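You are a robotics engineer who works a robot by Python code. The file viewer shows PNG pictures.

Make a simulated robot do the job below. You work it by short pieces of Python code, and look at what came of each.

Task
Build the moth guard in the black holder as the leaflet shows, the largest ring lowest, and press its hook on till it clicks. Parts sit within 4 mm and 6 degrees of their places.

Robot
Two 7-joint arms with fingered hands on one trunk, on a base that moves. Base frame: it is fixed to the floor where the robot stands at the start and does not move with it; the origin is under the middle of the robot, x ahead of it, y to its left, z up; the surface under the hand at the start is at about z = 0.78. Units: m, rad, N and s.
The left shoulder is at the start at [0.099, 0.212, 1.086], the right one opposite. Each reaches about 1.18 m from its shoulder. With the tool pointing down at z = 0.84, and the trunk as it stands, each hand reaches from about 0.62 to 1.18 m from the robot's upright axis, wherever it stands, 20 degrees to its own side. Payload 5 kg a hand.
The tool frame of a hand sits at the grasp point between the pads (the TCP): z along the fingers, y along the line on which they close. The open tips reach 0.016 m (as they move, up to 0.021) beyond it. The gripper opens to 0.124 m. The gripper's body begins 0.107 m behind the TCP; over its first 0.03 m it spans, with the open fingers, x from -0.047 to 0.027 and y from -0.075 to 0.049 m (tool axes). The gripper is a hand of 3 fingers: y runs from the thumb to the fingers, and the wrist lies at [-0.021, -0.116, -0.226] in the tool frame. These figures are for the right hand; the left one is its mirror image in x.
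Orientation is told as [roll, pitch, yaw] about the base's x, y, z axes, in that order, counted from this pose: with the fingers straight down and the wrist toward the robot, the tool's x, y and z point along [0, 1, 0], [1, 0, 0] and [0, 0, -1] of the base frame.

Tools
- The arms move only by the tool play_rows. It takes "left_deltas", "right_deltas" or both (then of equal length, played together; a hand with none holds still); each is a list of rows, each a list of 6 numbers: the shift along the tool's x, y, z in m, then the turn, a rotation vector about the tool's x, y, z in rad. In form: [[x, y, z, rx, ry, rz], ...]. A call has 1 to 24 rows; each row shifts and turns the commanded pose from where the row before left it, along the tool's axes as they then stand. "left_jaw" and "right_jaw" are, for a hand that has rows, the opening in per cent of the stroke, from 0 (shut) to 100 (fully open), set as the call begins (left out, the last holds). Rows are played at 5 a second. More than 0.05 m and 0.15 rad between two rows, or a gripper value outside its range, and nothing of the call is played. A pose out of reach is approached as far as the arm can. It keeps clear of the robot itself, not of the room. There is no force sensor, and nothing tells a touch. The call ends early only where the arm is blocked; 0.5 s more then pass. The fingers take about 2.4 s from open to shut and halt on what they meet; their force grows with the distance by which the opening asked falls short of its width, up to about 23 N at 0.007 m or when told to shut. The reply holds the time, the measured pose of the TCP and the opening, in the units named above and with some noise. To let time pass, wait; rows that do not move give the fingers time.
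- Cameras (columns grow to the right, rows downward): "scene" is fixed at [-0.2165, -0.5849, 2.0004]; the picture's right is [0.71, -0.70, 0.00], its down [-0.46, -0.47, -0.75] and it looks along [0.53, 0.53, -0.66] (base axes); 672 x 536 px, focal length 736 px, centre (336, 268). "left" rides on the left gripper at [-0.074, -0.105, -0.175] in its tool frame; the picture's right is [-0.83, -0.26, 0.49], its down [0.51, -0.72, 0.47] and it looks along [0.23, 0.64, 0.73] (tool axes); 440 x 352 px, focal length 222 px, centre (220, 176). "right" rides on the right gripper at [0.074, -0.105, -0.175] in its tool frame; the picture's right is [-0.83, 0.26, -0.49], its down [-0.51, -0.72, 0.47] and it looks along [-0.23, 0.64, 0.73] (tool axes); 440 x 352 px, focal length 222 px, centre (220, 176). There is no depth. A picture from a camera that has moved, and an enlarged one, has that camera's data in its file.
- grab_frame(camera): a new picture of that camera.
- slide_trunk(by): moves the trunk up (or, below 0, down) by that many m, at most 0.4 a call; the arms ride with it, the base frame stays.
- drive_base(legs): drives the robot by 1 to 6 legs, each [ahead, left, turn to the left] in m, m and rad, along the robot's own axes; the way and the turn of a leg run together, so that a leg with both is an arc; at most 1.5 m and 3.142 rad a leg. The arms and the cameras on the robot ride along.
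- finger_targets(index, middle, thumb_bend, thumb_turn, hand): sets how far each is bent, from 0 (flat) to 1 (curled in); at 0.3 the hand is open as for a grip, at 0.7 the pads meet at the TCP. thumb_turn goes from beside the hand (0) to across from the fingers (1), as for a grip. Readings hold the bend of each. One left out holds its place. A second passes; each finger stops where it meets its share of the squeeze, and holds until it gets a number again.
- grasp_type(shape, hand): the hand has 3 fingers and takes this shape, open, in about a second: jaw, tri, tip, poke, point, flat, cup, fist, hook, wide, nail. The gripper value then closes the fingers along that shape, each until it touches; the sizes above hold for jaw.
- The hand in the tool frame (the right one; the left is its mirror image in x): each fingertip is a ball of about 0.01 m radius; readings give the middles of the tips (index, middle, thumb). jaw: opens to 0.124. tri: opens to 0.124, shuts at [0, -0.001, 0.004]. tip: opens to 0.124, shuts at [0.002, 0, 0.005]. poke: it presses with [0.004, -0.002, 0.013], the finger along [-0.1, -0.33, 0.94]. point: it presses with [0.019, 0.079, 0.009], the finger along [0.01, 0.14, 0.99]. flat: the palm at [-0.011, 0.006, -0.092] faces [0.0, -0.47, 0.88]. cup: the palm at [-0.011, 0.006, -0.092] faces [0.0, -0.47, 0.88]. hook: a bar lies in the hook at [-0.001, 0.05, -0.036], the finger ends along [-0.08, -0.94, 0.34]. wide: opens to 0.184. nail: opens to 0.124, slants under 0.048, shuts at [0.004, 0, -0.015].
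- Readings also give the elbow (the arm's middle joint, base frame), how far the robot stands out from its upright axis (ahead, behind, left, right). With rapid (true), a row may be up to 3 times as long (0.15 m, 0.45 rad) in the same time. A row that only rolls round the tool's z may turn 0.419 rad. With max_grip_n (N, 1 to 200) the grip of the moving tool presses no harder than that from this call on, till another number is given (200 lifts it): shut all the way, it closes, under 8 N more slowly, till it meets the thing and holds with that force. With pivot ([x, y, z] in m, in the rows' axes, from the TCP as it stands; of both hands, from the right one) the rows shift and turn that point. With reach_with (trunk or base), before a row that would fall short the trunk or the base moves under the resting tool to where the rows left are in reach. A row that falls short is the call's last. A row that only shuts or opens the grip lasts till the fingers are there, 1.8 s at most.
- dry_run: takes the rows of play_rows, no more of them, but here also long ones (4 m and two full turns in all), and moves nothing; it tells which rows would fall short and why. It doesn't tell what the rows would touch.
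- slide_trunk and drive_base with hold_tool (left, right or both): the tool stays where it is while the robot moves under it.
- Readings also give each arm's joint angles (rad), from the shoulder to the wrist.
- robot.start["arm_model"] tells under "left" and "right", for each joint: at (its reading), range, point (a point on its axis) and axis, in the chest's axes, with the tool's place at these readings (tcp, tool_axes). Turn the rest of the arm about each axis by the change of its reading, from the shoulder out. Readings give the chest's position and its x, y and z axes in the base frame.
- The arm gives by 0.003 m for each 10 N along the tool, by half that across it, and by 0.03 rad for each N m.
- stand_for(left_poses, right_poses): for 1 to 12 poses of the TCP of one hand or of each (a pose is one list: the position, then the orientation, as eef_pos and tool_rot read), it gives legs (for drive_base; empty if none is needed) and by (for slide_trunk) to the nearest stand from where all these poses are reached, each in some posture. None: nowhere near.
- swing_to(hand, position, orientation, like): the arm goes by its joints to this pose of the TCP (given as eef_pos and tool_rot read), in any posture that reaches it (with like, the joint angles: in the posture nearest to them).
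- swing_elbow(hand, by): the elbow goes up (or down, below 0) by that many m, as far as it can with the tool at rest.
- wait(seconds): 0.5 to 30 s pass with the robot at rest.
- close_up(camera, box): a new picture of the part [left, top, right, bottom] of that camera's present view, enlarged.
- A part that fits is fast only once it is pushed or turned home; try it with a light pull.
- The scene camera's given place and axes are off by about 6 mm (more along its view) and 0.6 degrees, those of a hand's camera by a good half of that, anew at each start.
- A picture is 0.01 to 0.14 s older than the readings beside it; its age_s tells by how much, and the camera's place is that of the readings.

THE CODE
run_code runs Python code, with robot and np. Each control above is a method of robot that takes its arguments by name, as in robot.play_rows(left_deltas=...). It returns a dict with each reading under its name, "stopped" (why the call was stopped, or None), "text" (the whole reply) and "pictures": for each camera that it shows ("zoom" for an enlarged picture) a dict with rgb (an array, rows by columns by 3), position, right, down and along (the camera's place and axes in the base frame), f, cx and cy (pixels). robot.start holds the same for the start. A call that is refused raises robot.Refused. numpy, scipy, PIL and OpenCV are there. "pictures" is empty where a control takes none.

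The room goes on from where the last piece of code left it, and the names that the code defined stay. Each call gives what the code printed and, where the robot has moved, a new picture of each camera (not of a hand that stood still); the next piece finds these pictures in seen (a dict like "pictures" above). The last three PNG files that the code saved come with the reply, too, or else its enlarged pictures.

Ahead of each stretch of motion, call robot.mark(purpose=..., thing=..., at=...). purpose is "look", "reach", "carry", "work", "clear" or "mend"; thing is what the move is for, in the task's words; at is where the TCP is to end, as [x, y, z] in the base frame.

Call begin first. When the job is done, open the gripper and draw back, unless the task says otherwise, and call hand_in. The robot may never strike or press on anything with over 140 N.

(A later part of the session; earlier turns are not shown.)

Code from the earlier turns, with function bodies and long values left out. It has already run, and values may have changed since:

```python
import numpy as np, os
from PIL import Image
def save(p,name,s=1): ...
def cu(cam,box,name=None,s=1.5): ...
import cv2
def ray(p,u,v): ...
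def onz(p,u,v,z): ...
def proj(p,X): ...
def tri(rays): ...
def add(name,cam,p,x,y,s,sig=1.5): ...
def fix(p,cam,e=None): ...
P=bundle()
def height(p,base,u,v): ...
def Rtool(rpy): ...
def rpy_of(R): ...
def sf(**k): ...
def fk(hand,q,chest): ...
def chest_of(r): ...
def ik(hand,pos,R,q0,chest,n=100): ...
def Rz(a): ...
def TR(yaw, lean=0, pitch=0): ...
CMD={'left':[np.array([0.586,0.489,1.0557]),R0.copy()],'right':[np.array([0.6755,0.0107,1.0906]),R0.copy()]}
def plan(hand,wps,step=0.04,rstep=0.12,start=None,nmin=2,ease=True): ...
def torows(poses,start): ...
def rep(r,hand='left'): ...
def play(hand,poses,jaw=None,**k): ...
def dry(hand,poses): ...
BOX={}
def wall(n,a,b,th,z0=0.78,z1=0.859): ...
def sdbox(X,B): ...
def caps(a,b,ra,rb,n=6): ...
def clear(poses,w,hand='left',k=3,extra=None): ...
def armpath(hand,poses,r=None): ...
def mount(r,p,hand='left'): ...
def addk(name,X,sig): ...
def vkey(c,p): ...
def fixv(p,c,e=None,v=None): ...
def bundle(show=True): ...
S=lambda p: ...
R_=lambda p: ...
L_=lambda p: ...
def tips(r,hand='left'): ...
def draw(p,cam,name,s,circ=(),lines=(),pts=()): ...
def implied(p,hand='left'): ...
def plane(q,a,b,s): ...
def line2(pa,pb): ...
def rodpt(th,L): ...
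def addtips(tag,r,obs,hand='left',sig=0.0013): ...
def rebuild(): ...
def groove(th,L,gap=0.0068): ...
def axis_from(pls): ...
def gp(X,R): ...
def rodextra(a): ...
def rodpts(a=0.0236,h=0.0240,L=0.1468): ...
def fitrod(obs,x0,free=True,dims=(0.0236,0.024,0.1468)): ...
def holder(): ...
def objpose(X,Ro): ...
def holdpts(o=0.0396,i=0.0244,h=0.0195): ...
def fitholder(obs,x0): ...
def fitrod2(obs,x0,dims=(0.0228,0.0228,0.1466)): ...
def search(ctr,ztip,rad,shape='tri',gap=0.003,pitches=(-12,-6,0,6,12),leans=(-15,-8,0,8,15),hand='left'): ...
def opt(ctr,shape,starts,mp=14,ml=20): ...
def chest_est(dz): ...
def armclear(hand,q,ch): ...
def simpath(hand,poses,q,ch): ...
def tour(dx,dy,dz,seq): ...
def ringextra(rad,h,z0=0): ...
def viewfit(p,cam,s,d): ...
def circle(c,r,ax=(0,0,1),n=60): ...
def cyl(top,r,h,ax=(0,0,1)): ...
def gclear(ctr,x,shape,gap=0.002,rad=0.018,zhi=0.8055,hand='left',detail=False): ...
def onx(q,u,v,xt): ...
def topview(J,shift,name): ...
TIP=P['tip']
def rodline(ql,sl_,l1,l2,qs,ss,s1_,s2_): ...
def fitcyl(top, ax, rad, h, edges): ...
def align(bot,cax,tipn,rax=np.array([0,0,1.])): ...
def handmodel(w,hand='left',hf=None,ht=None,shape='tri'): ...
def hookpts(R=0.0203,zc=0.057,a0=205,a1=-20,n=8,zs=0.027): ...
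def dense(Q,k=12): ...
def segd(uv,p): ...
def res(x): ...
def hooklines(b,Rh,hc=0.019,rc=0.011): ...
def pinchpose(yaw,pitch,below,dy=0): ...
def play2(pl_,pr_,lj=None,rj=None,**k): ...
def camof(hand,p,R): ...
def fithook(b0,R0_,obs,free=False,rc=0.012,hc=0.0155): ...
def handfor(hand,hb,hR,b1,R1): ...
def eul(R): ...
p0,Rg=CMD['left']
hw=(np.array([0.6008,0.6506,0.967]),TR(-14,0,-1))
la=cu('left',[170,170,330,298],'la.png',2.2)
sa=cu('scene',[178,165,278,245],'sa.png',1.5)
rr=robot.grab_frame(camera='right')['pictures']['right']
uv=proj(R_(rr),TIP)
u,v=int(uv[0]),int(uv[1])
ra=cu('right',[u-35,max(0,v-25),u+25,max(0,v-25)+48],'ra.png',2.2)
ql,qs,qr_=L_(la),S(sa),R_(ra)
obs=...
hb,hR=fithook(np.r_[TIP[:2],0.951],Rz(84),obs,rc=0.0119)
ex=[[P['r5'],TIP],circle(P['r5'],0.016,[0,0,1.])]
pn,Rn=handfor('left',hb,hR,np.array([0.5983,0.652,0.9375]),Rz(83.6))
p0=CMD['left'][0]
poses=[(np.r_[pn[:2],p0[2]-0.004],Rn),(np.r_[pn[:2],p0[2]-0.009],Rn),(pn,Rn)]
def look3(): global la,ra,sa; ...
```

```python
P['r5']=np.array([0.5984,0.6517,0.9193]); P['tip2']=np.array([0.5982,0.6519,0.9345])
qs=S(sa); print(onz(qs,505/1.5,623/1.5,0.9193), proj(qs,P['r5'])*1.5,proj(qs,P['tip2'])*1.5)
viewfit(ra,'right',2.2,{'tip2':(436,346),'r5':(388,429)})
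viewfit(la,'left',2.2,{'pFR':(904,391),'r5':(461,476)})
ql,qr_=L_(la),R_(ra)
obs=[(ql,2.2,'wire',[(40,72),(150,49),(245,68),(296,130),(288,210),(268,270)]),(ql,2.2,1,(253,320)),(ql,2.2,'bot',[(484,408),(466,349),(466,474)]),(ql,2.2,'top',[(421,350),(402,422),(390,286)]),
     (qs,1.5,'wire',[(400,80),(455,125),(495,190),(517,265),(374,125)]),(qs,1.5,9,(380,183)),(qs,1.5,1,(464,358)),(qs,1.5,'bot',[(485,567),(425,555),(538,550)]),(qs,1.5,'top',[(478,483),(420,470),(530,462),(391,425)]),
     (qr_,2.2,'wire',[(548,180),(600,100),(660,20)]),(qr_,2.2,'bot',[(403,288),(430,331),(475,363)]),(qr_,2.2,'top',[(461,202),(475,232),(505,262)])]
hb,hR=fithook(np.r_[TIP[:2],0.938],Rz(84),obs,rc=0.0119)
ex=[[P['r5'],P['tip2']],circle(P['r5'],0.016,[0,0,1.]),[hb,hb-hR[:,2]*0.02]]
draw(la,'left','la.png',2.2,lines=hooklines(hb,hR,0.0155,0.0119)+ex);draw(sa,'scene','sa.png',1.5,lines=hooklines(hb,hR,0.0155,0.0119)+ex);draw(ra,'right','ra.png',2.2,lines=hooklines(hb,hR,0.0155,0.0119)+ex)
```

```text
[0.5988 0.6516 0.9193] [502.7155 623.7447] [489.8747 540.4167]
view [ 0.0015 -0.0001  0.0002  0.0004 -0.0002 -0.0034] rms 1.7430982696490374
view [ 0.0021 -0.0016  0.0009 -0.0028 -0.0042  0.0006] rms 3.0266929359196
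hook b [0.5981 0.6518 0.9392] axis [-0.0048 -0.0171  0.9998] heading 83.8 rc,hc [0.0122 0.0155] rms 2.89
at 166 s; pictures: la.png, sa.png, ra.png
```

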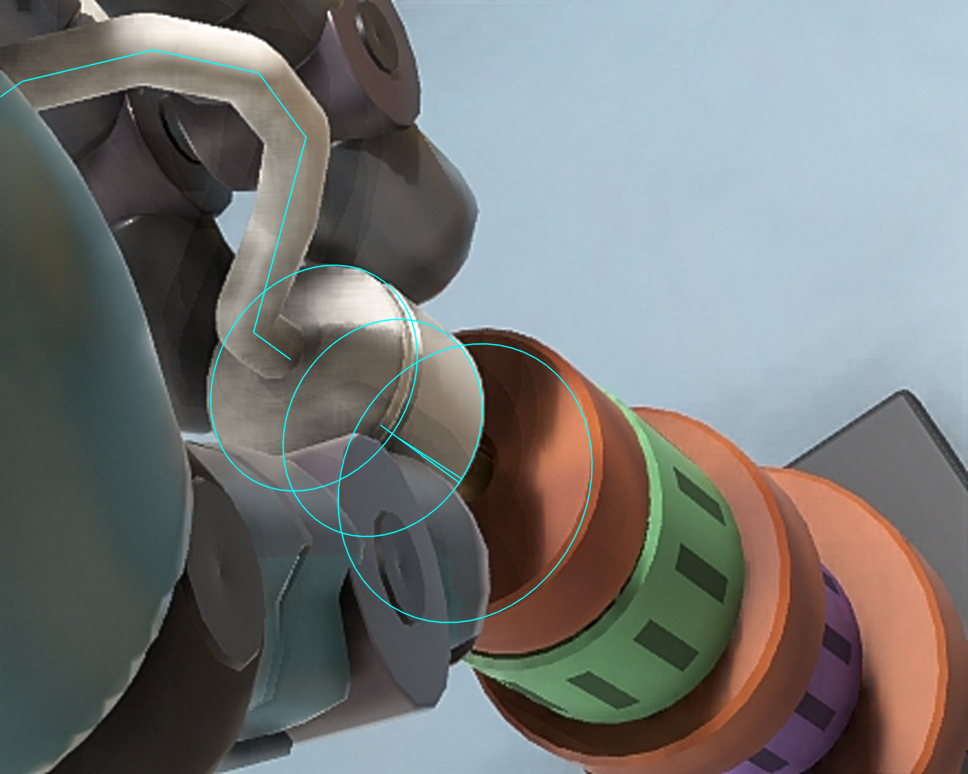

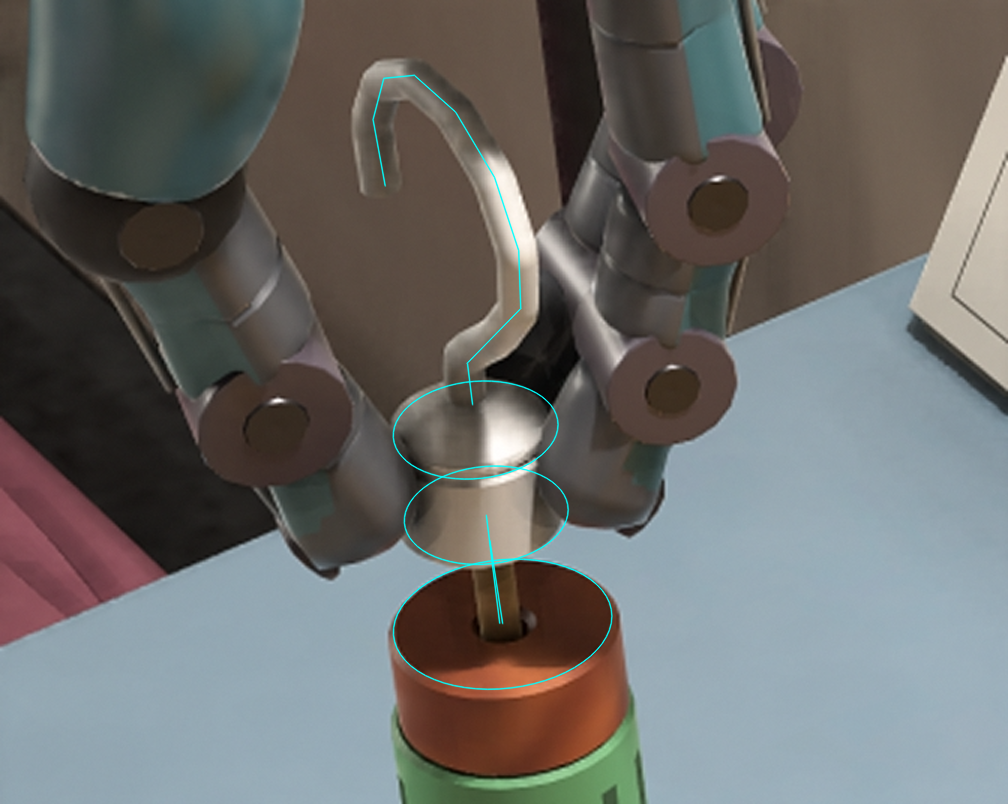

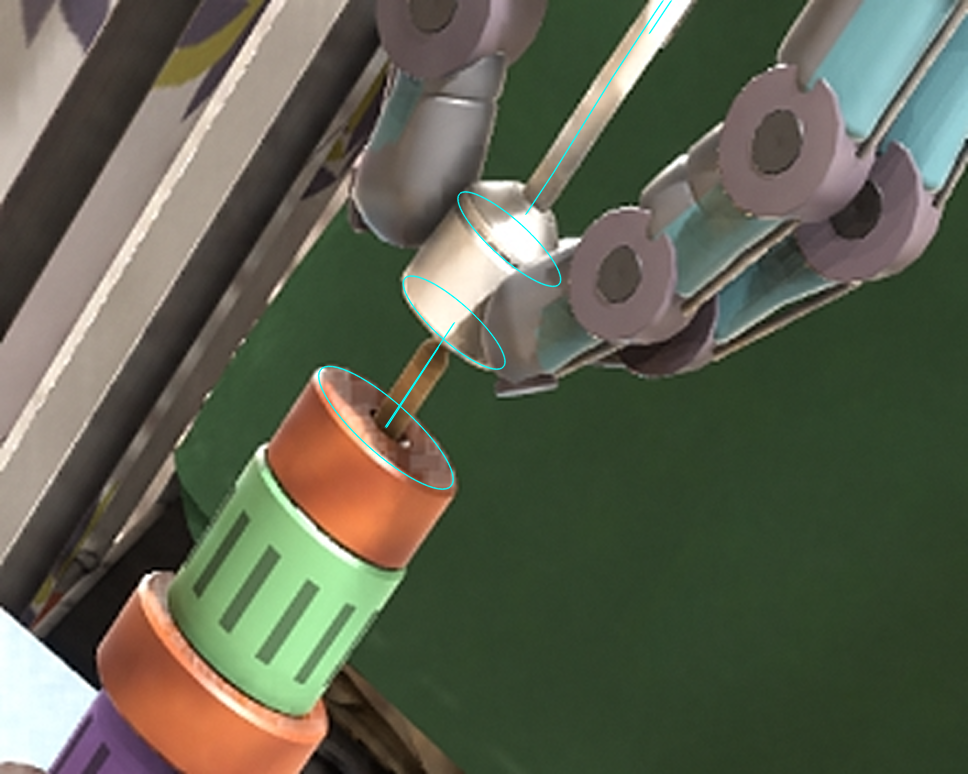

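```python
p0,Rn=CMD['left']
r=play('left',[(p0+[0.0002,0,-dz],Rn) for dz in (0.002,0.004,0.006,0.008,0.010,0.012)])
look3()
```

```text
t 169.5 stop None pos [0.5968, 0.6512, 0.9428] cmd [0.5974 0.6521 0.9429] rot err [-0.0007  0.0053 -0.0022] w 0.0125
 tips [[-0.0122, 0.016, 0.0054], [0.0125, 0.0141, 0.0047], [0.0004, -0.0189, 0.0032]] bend [0.66, 0.67, 0.65, 1.0] 
 q [-0.286, 1.663, 1.023, 1.178, 1.963, -1.14, -0.609] elbow [0.0798, 0.5327, 1.1139] chest [-0.0061, -0.1514, 1.0961]
at 170 s; pictures: scene, left, la.png, sa.png, ra.png
```

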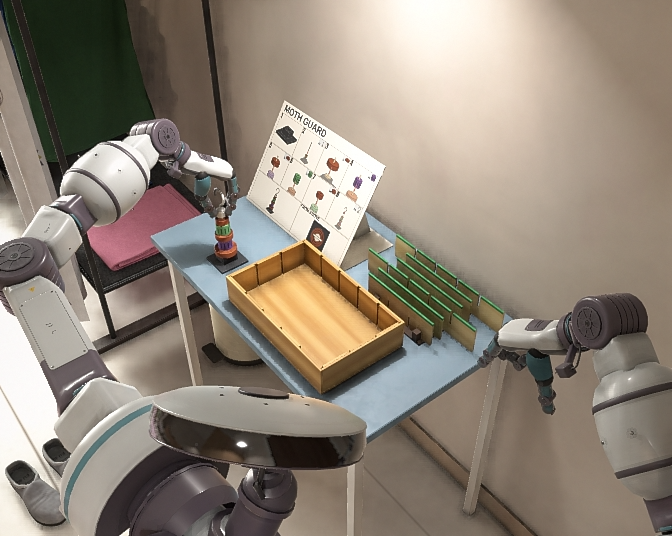

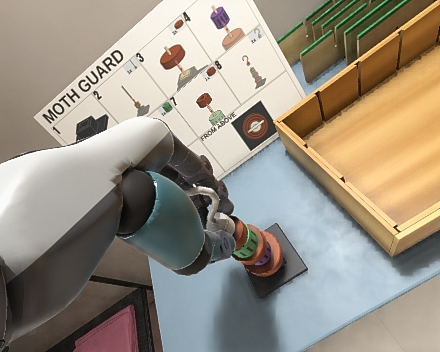

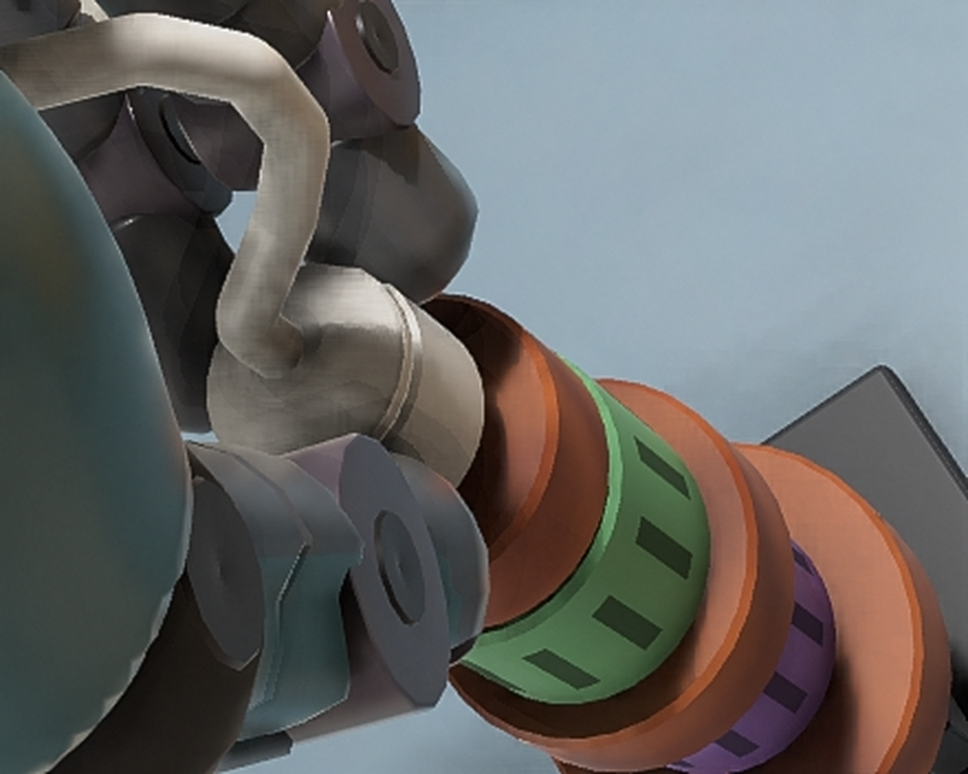

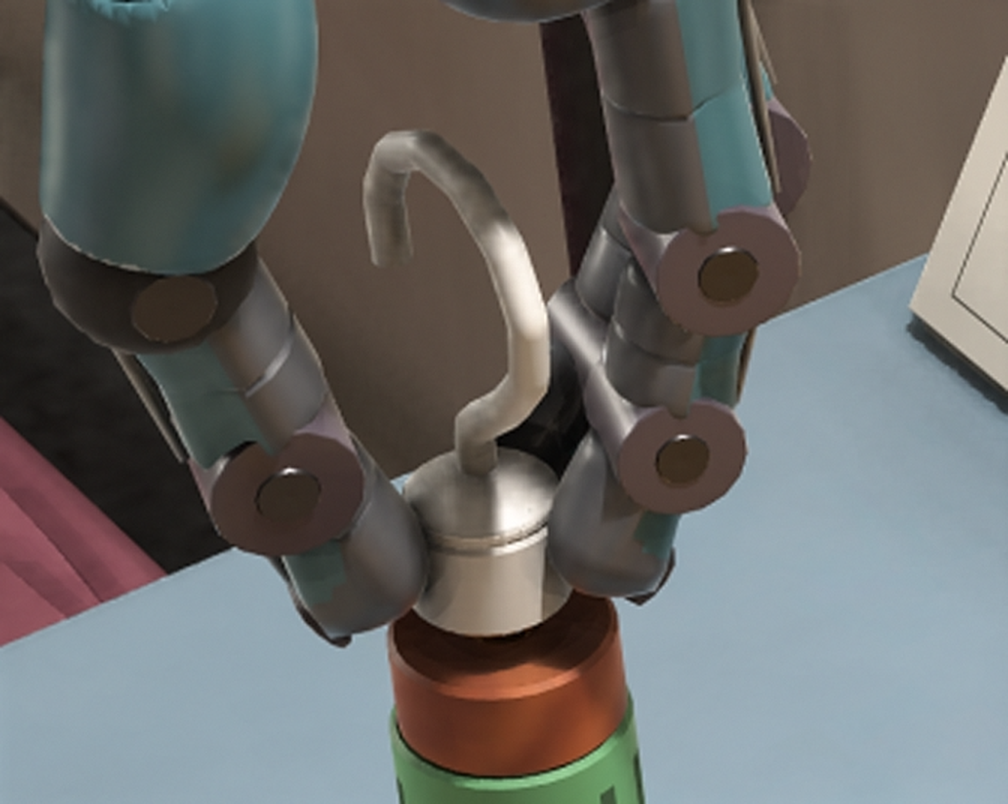

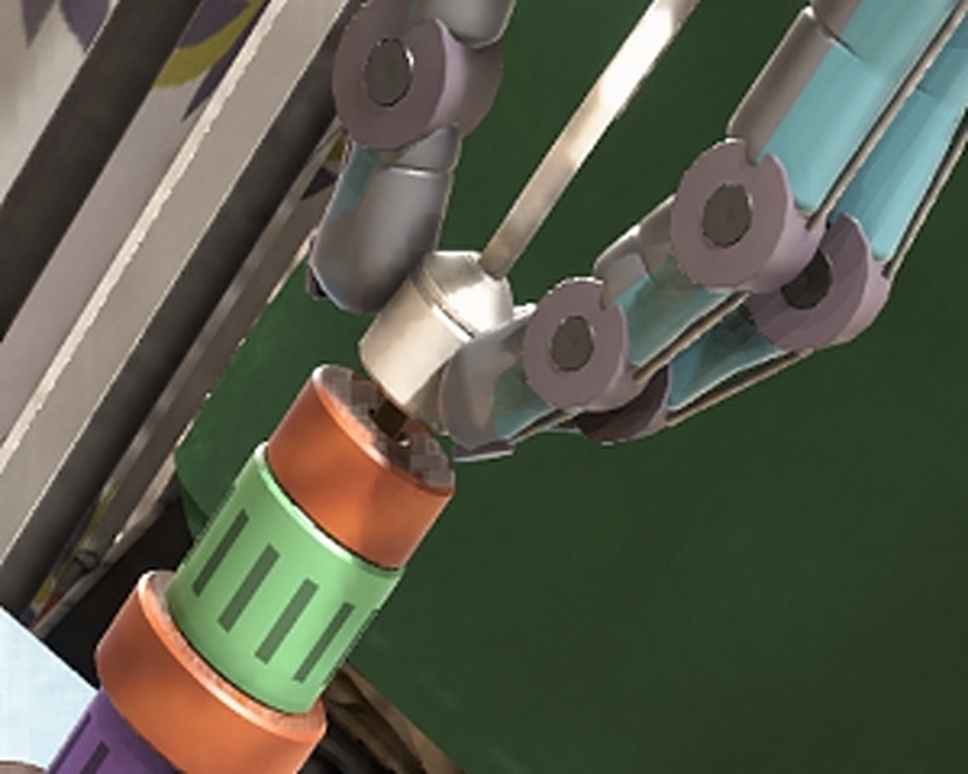

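```python
print(height(S(sa),TIP,475/1.5,428/1.5))
p0,Rn=CMD['left']; PZ=p0.copy()
robot.mark(purpose='work',thing='hook',at=(p0-[0,0,0.011]).tolist())
r=play('left',[(p0+[0,0,-dz],Rn) for dz in (0.001,0.003,0.005,0.007,0.009,0.011)],jaw=0,max_grip_n=22)
look3()
```

```text
(np.float64(0.9547184457657028), [0.0001, 0.0001])
t 172.1 stop None pos [0.5958, 0.6527, 0.9388] cmd [0.5974 0.6521 0.9319] rot err [-0.0066  0.0073 -0.0011] w 0.0116
 tips [[-0.0136, 0.0154, 0.0053], [0.0132, 0.0135, 0.0051], [0.0012, -0.017, 0.0035]] bend [0.66, 0.68, 0.65, 1.0] 
 q [-0.293, 1.662, 1.014, 1.178, 1.972, -1.122, -0.618] elbow [0.0792, 0.5364, 1.1137] chest [-0.0066, -0.1515, 1.0977]
at 173 s; pictures: scene, left, la.png, sa.png, ra.png
```

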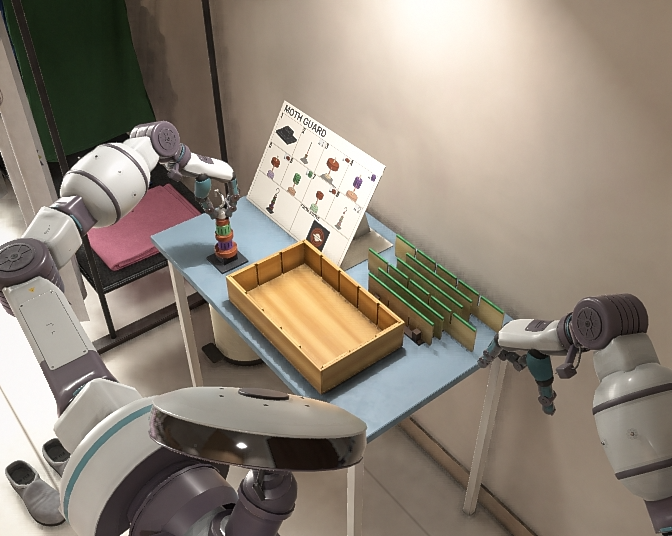

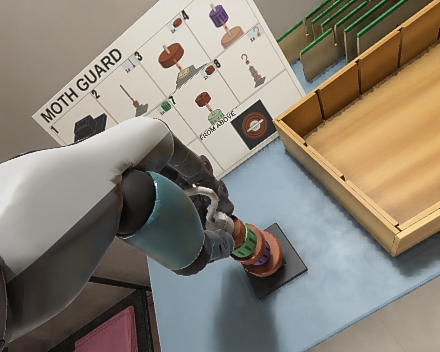

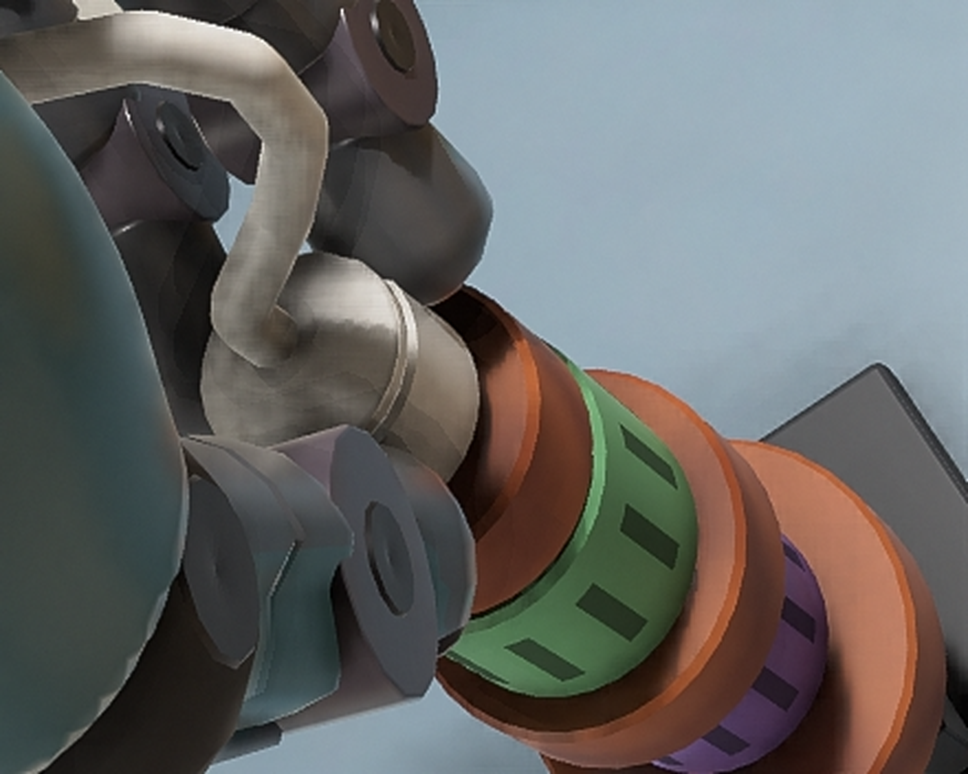

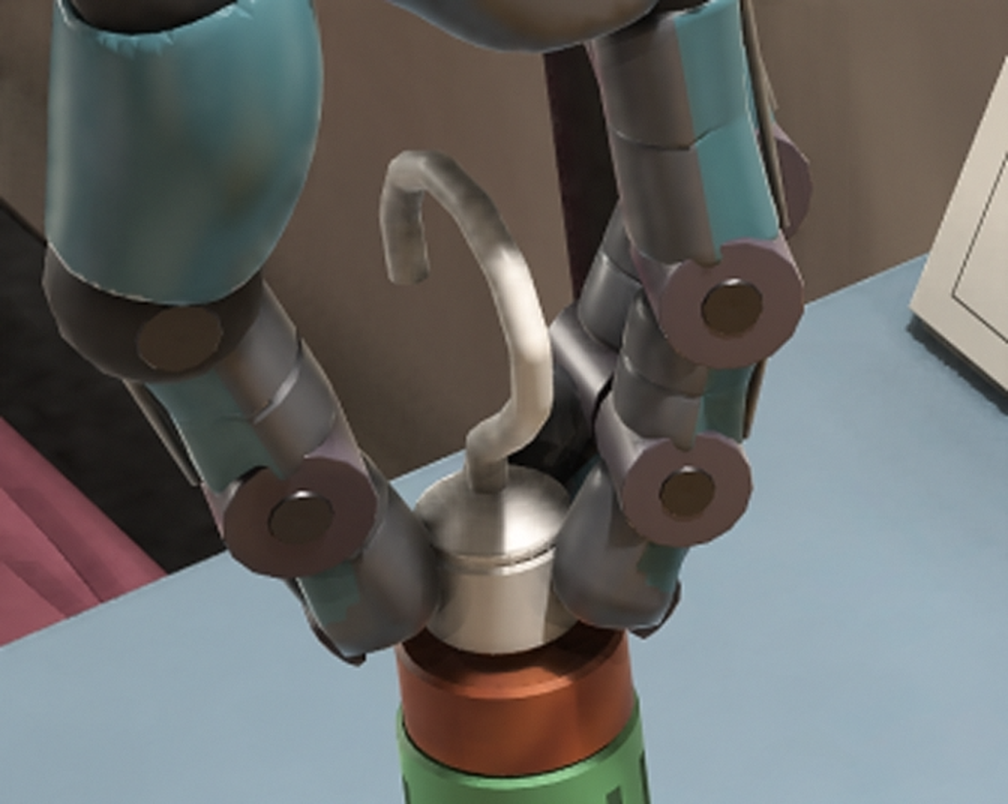

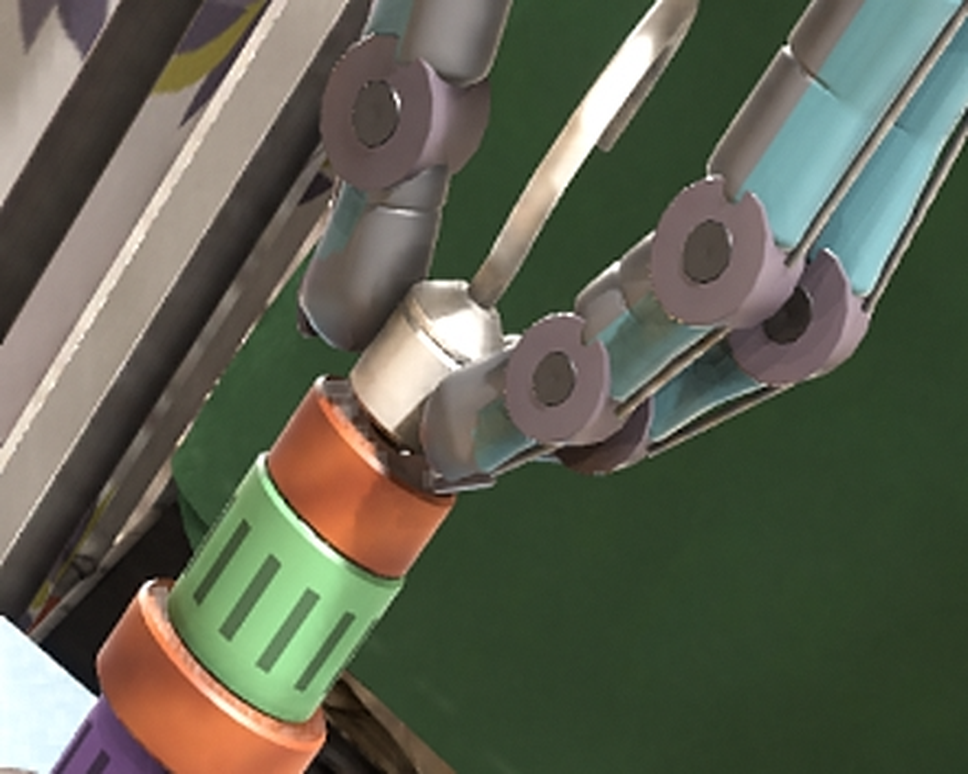

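```python
qs=S(sa)
c5=onz(qs,512/1.5,623/1.5,0.9193); print('ring top centre',c5)
print('cap rim centre z',height(qs,c5,492/1.5,516/1.5), 'cap bottom centre z',height(qs,c5,498/1.5,603/1.5))
lf1=cu('scene',[258,180,290,236],'lf1.png',1.6)
lf2=cu('left',[240,45,275,95],'lf2.png',2.4)
ra2=cu('right',[254,16,278,36],'ra2.png',2.0)
```

```text
ring top centre [0.5995 0.6509 0.9193]
cap rim centre z (np.float64(0.9389149127523344), [0.0004, 0.0004]) cap bottom centre z (np.float64(0.9232060393269673), [0.0008, 0.0008])
at 176 s; pictures: lf1.png, lf2.png, ra2.png
```

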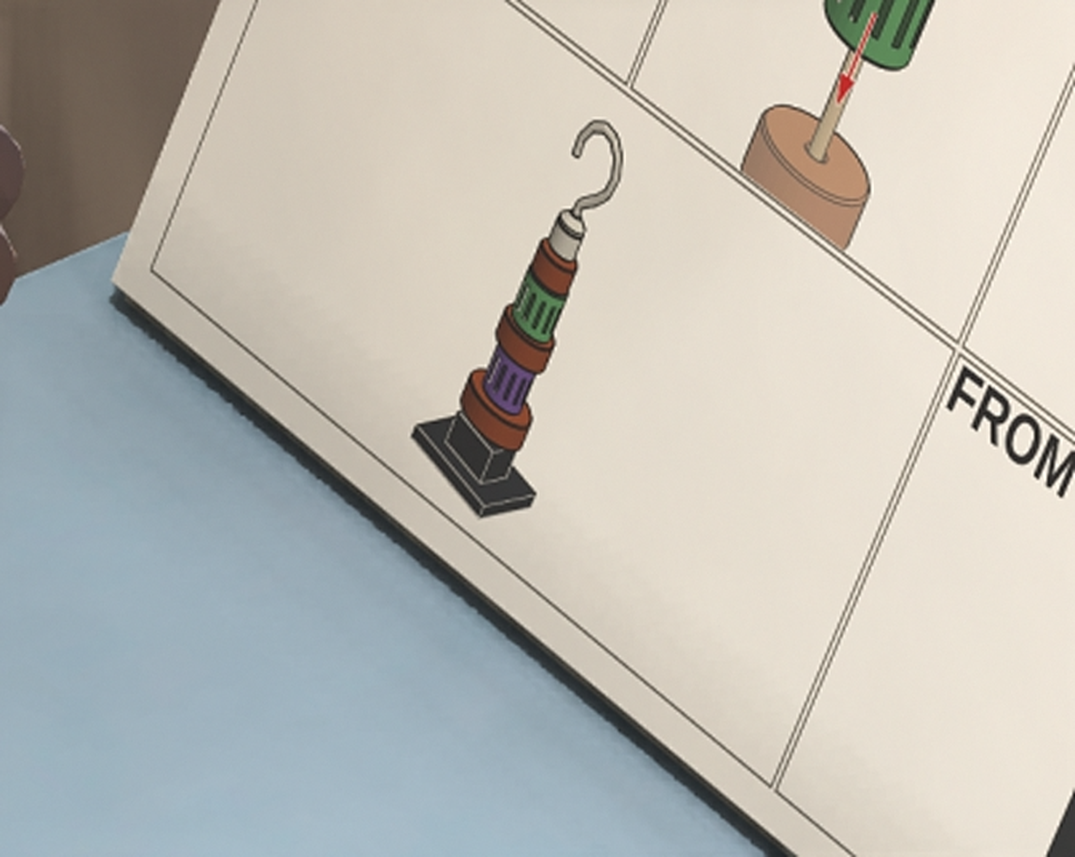

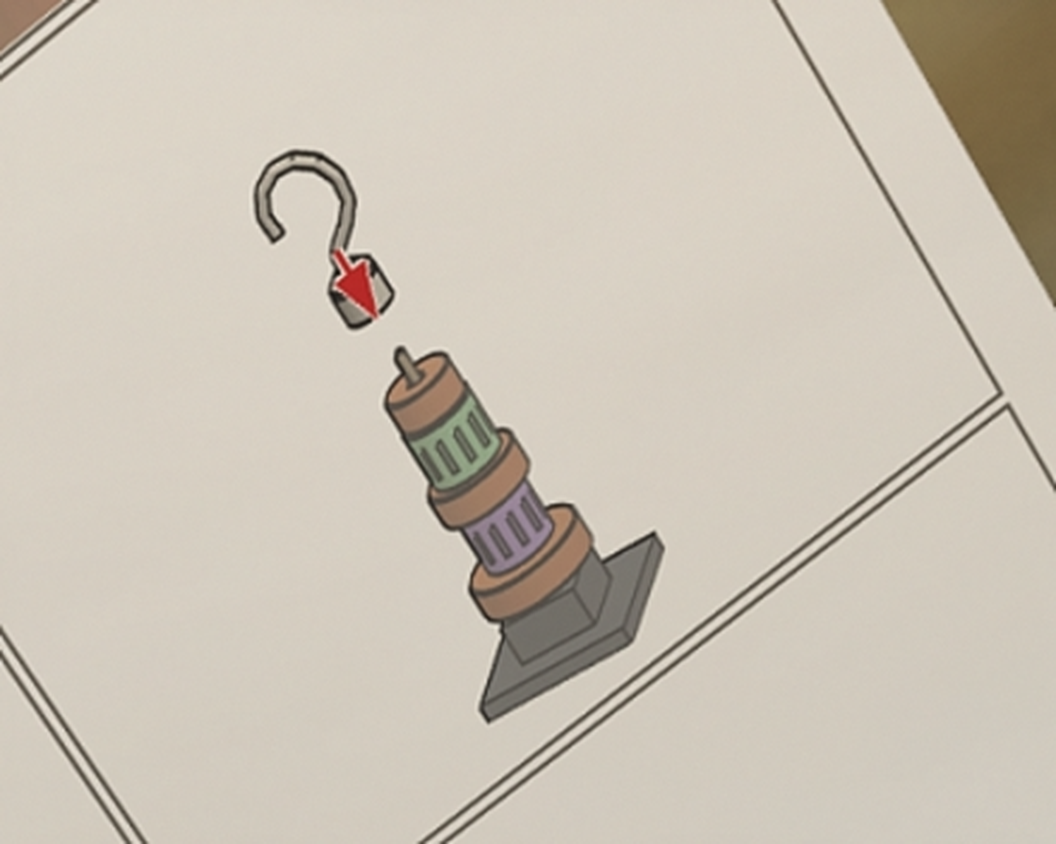

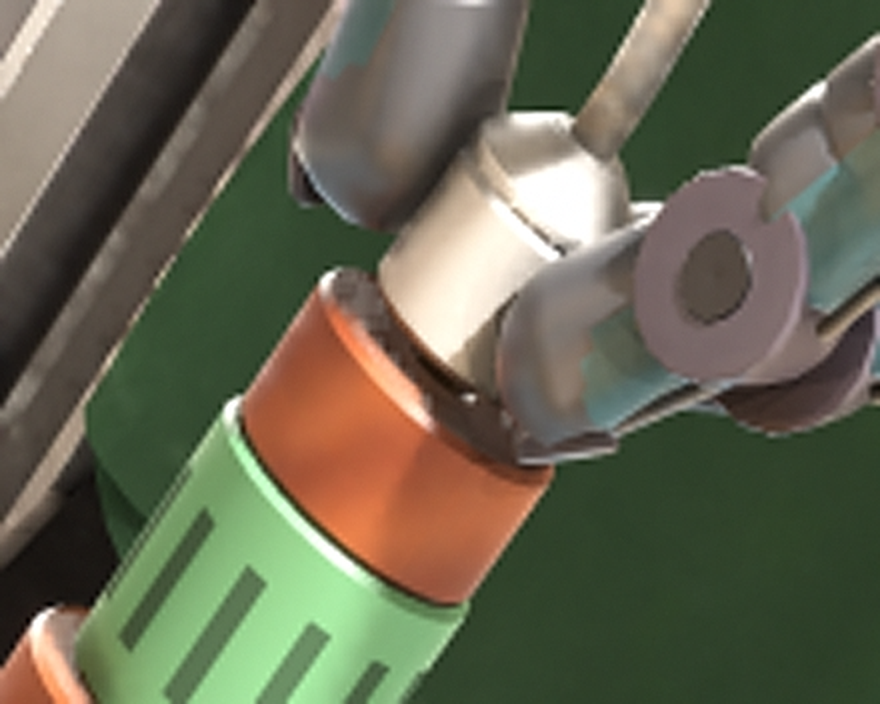

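```python
p0,Rn=CMD['left']; Rn2=Rz(2)@Rn
r=play('left',[(p0+[-0.0005,0.0003,-0.002],Rz(1)@Rn),(p0+[-0.001,0.0006,-0.004],Rn2),(p0+[-0.001,0.0006,-0.0055],Rn2)])
sa=cu('scene',[192,180,252,228],'sa.png',1.5); ra2=cu('right',[254,16,278,36],'ra2.png',2.0); la=cu('left',[185,185,285,265],'la.png',2.2)
```

```text
t 178.6 stop None pos [0.595, 0.652, 0.937] cmd [0.5964 0.6527 0.9264] rot err [-0.0126  0.0113 -0.0011] w 0.0127
 tips [[-0.0128, 0.0152, 0.0056], [0.0133, 0.0134, 0.0039], [0.0012, -0.017, 0.0035]] bend [0.67, 0.68, 0.65, 1.0] 
 q [-0.284, 1.648, 1.012, 1.203, 1.939, -1.105, -0.567] elbow [0.074, 0.5375, 1.1117] chest [-0.006, -0.1532, 1.0971]
at 180 s; pictures: scene, sa.png, ra2.png, la.png
```

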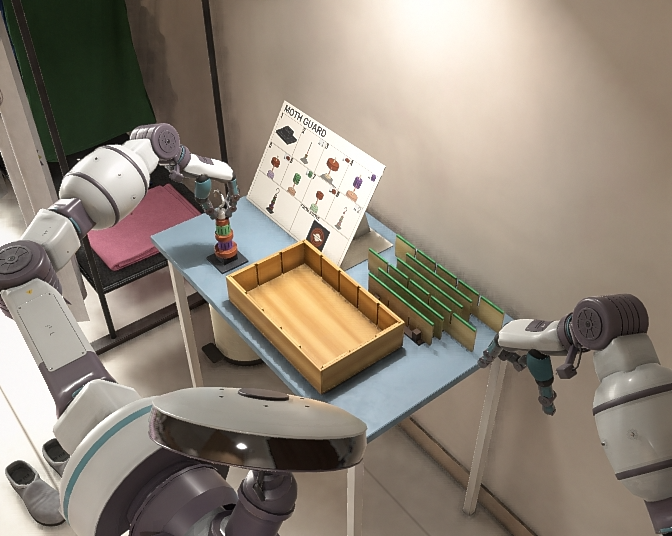

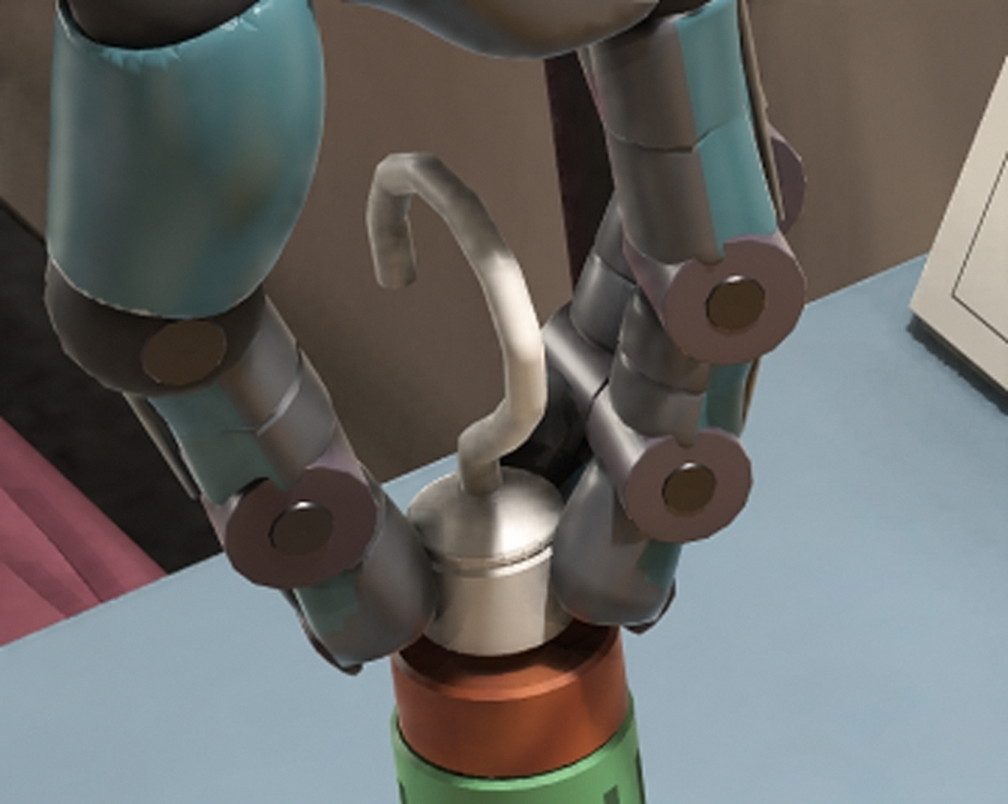

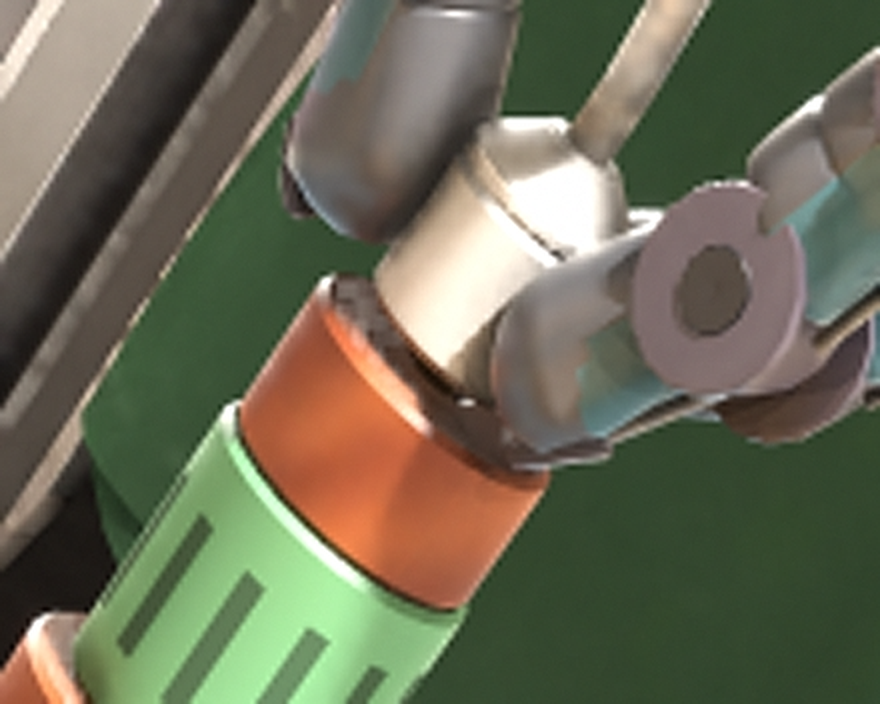

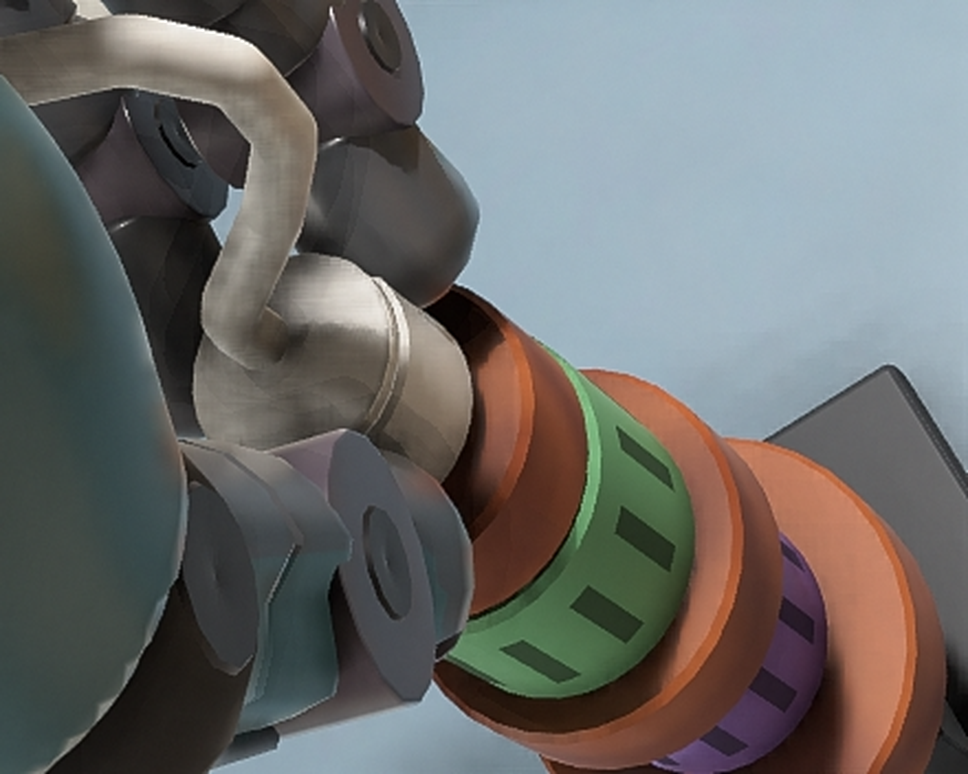

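```python
lf1=cu('scene',[262,184,284,220],'lf1.png',1.0)
c,Rl,hs=BOX['leaflet']; q=S(lf1)
up,left,nrm=Rl[:,0],Rl[:,1],Rl[:,2]
if up[2]<0: up=-up
print(Rl,lf1['rgb'].shape)
n_=np.cross(up,left)
def onleaf(u,v):
    o,d=ray(q,u,v); return o+d*((c-o)@n_)/(d@n_)
h_,w_=lf1['rgb'].shape[:2]; ctr=onleaf(w_/2,h_/2)
gs=np.linspace(0.03,-0.03,600); gv=np.linspace(0.055,-0.055,1100)
G=ctr+gs[None,:,None]*left+gv[:,None,None]*up
uv=proj(q,G.reshape(-1,3)).reshape(1100,600,2).astype(np.float32)
im=cv2.remap(lf1['rgb'],uv[...,0]-0.5,uv[...,1]-0.5,cv2.INTER_CUBIC); Image.fromarray(im).save('rect.png')
Image.fromarray(cv2.resize(im[60:560,150:450],None,fx=2.2,fy=2.2,interpolation=cv2.INTER_CUBIC)).save('rect2.png')
```

```text
[[ 0.4979 -0.0457  0.866 ]
 [ 0.1081  0.9941 -0.0097]
 [ 0.8605 -0.0984 -0.4999]] (536, 672, 3)
at 182 s; pictures: lf1.png, rect.png, rect2.png
```

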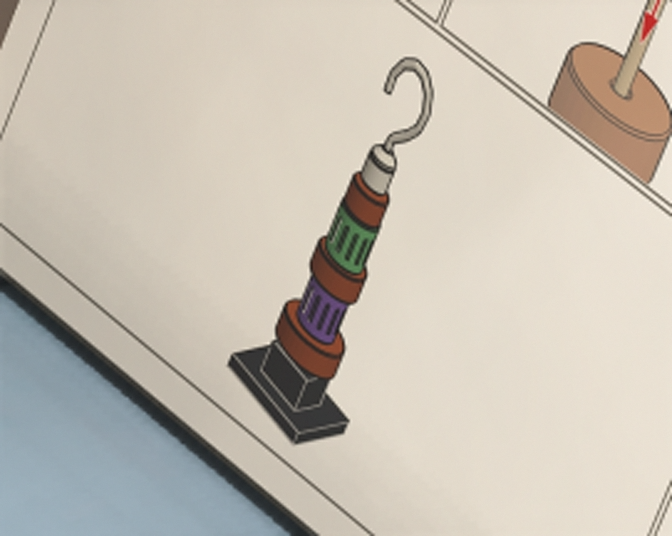

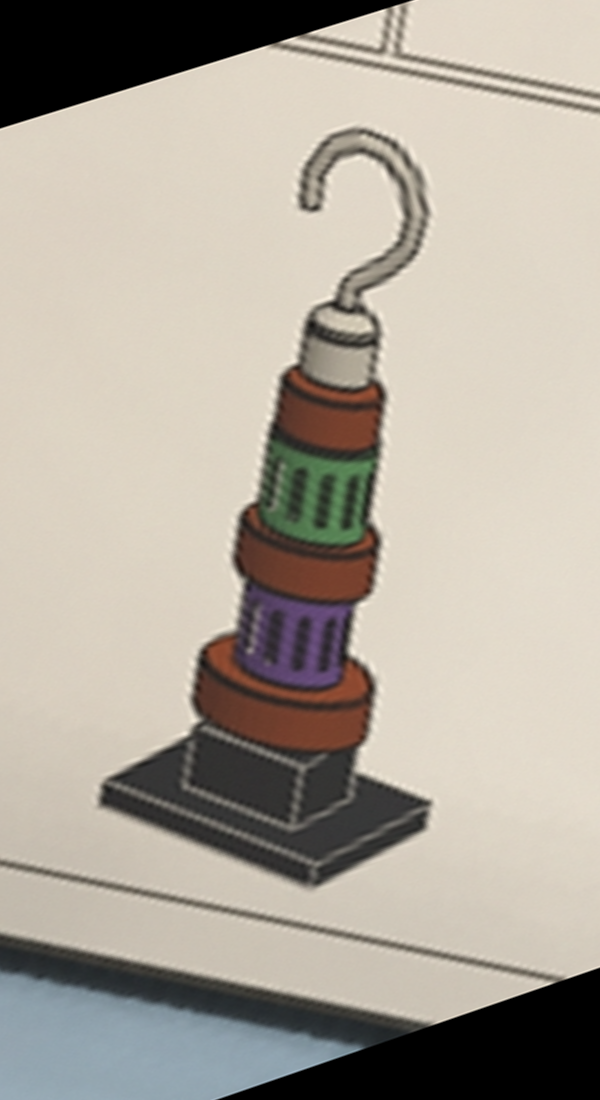

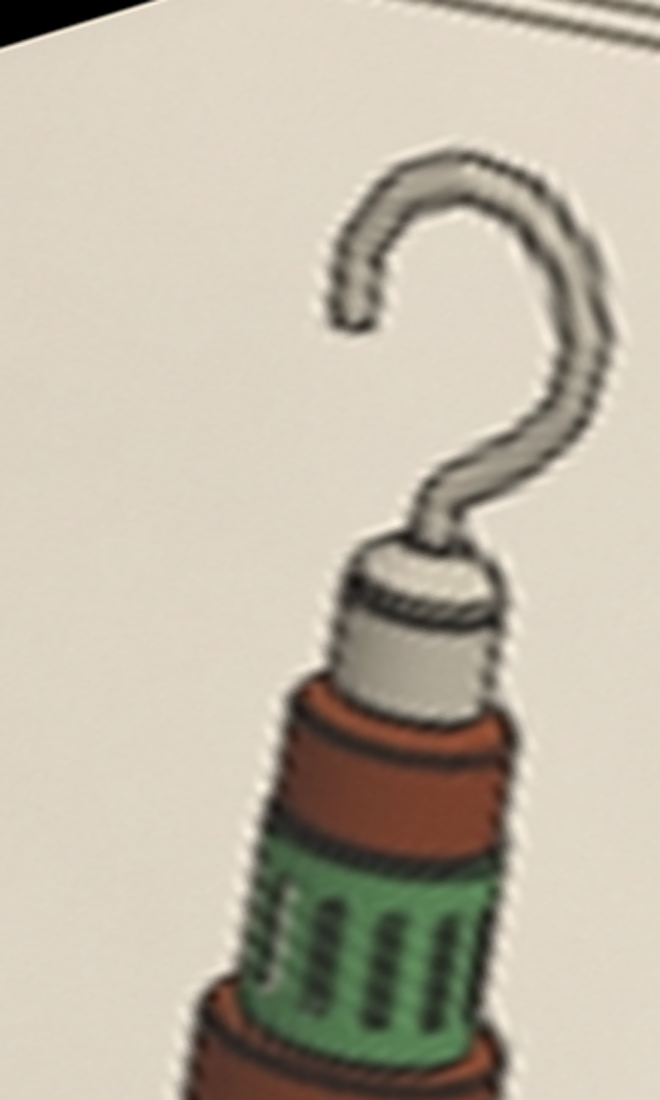

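```python
ref_s=cu('scene',[180,185,280,265]); 
p0,Rn=CMD['left']
robot.mark(purpose='work',thing='hook',at=[0.5964,0.6527,0.9425])
r=play('left',[(np.r_[p0[:2],z],Rn) for z in (0.931,0.936,0.9395,0.9415,0.9425)])
sa=cu('scene',[180,185,280,265],'sa.png',1.5); ra2=cu('right',[254,16,278,36],'ra2.png',2.0); save(ref_s,'ref.png',1.5)
```

```text
t 184.9 stop None pos [0.5952, 0.6522, 0.9415] cmd [0.5964 0.6527 0.9425] rot err [-0.0036  0.0003  0.0008] w 0.0101
 tips [[-0.0128, 0.0152, 0.0056], [0.0119, 0.013, 0.005], [-0.0004, -0.0175, 0.0038]] bend [0.66, 0.68, 0.66, 1.0] 
 q [-0.274, 1.653, 1.012, 1.192, 1.944, -1.126, -0.571] elbow [0.0784, 0.5364, 1.1146] chest [-0.0054, -0.1493, 1.0975]
at 185 s; pictures: scene, left, sa.png, ra2.png, ref.png
```

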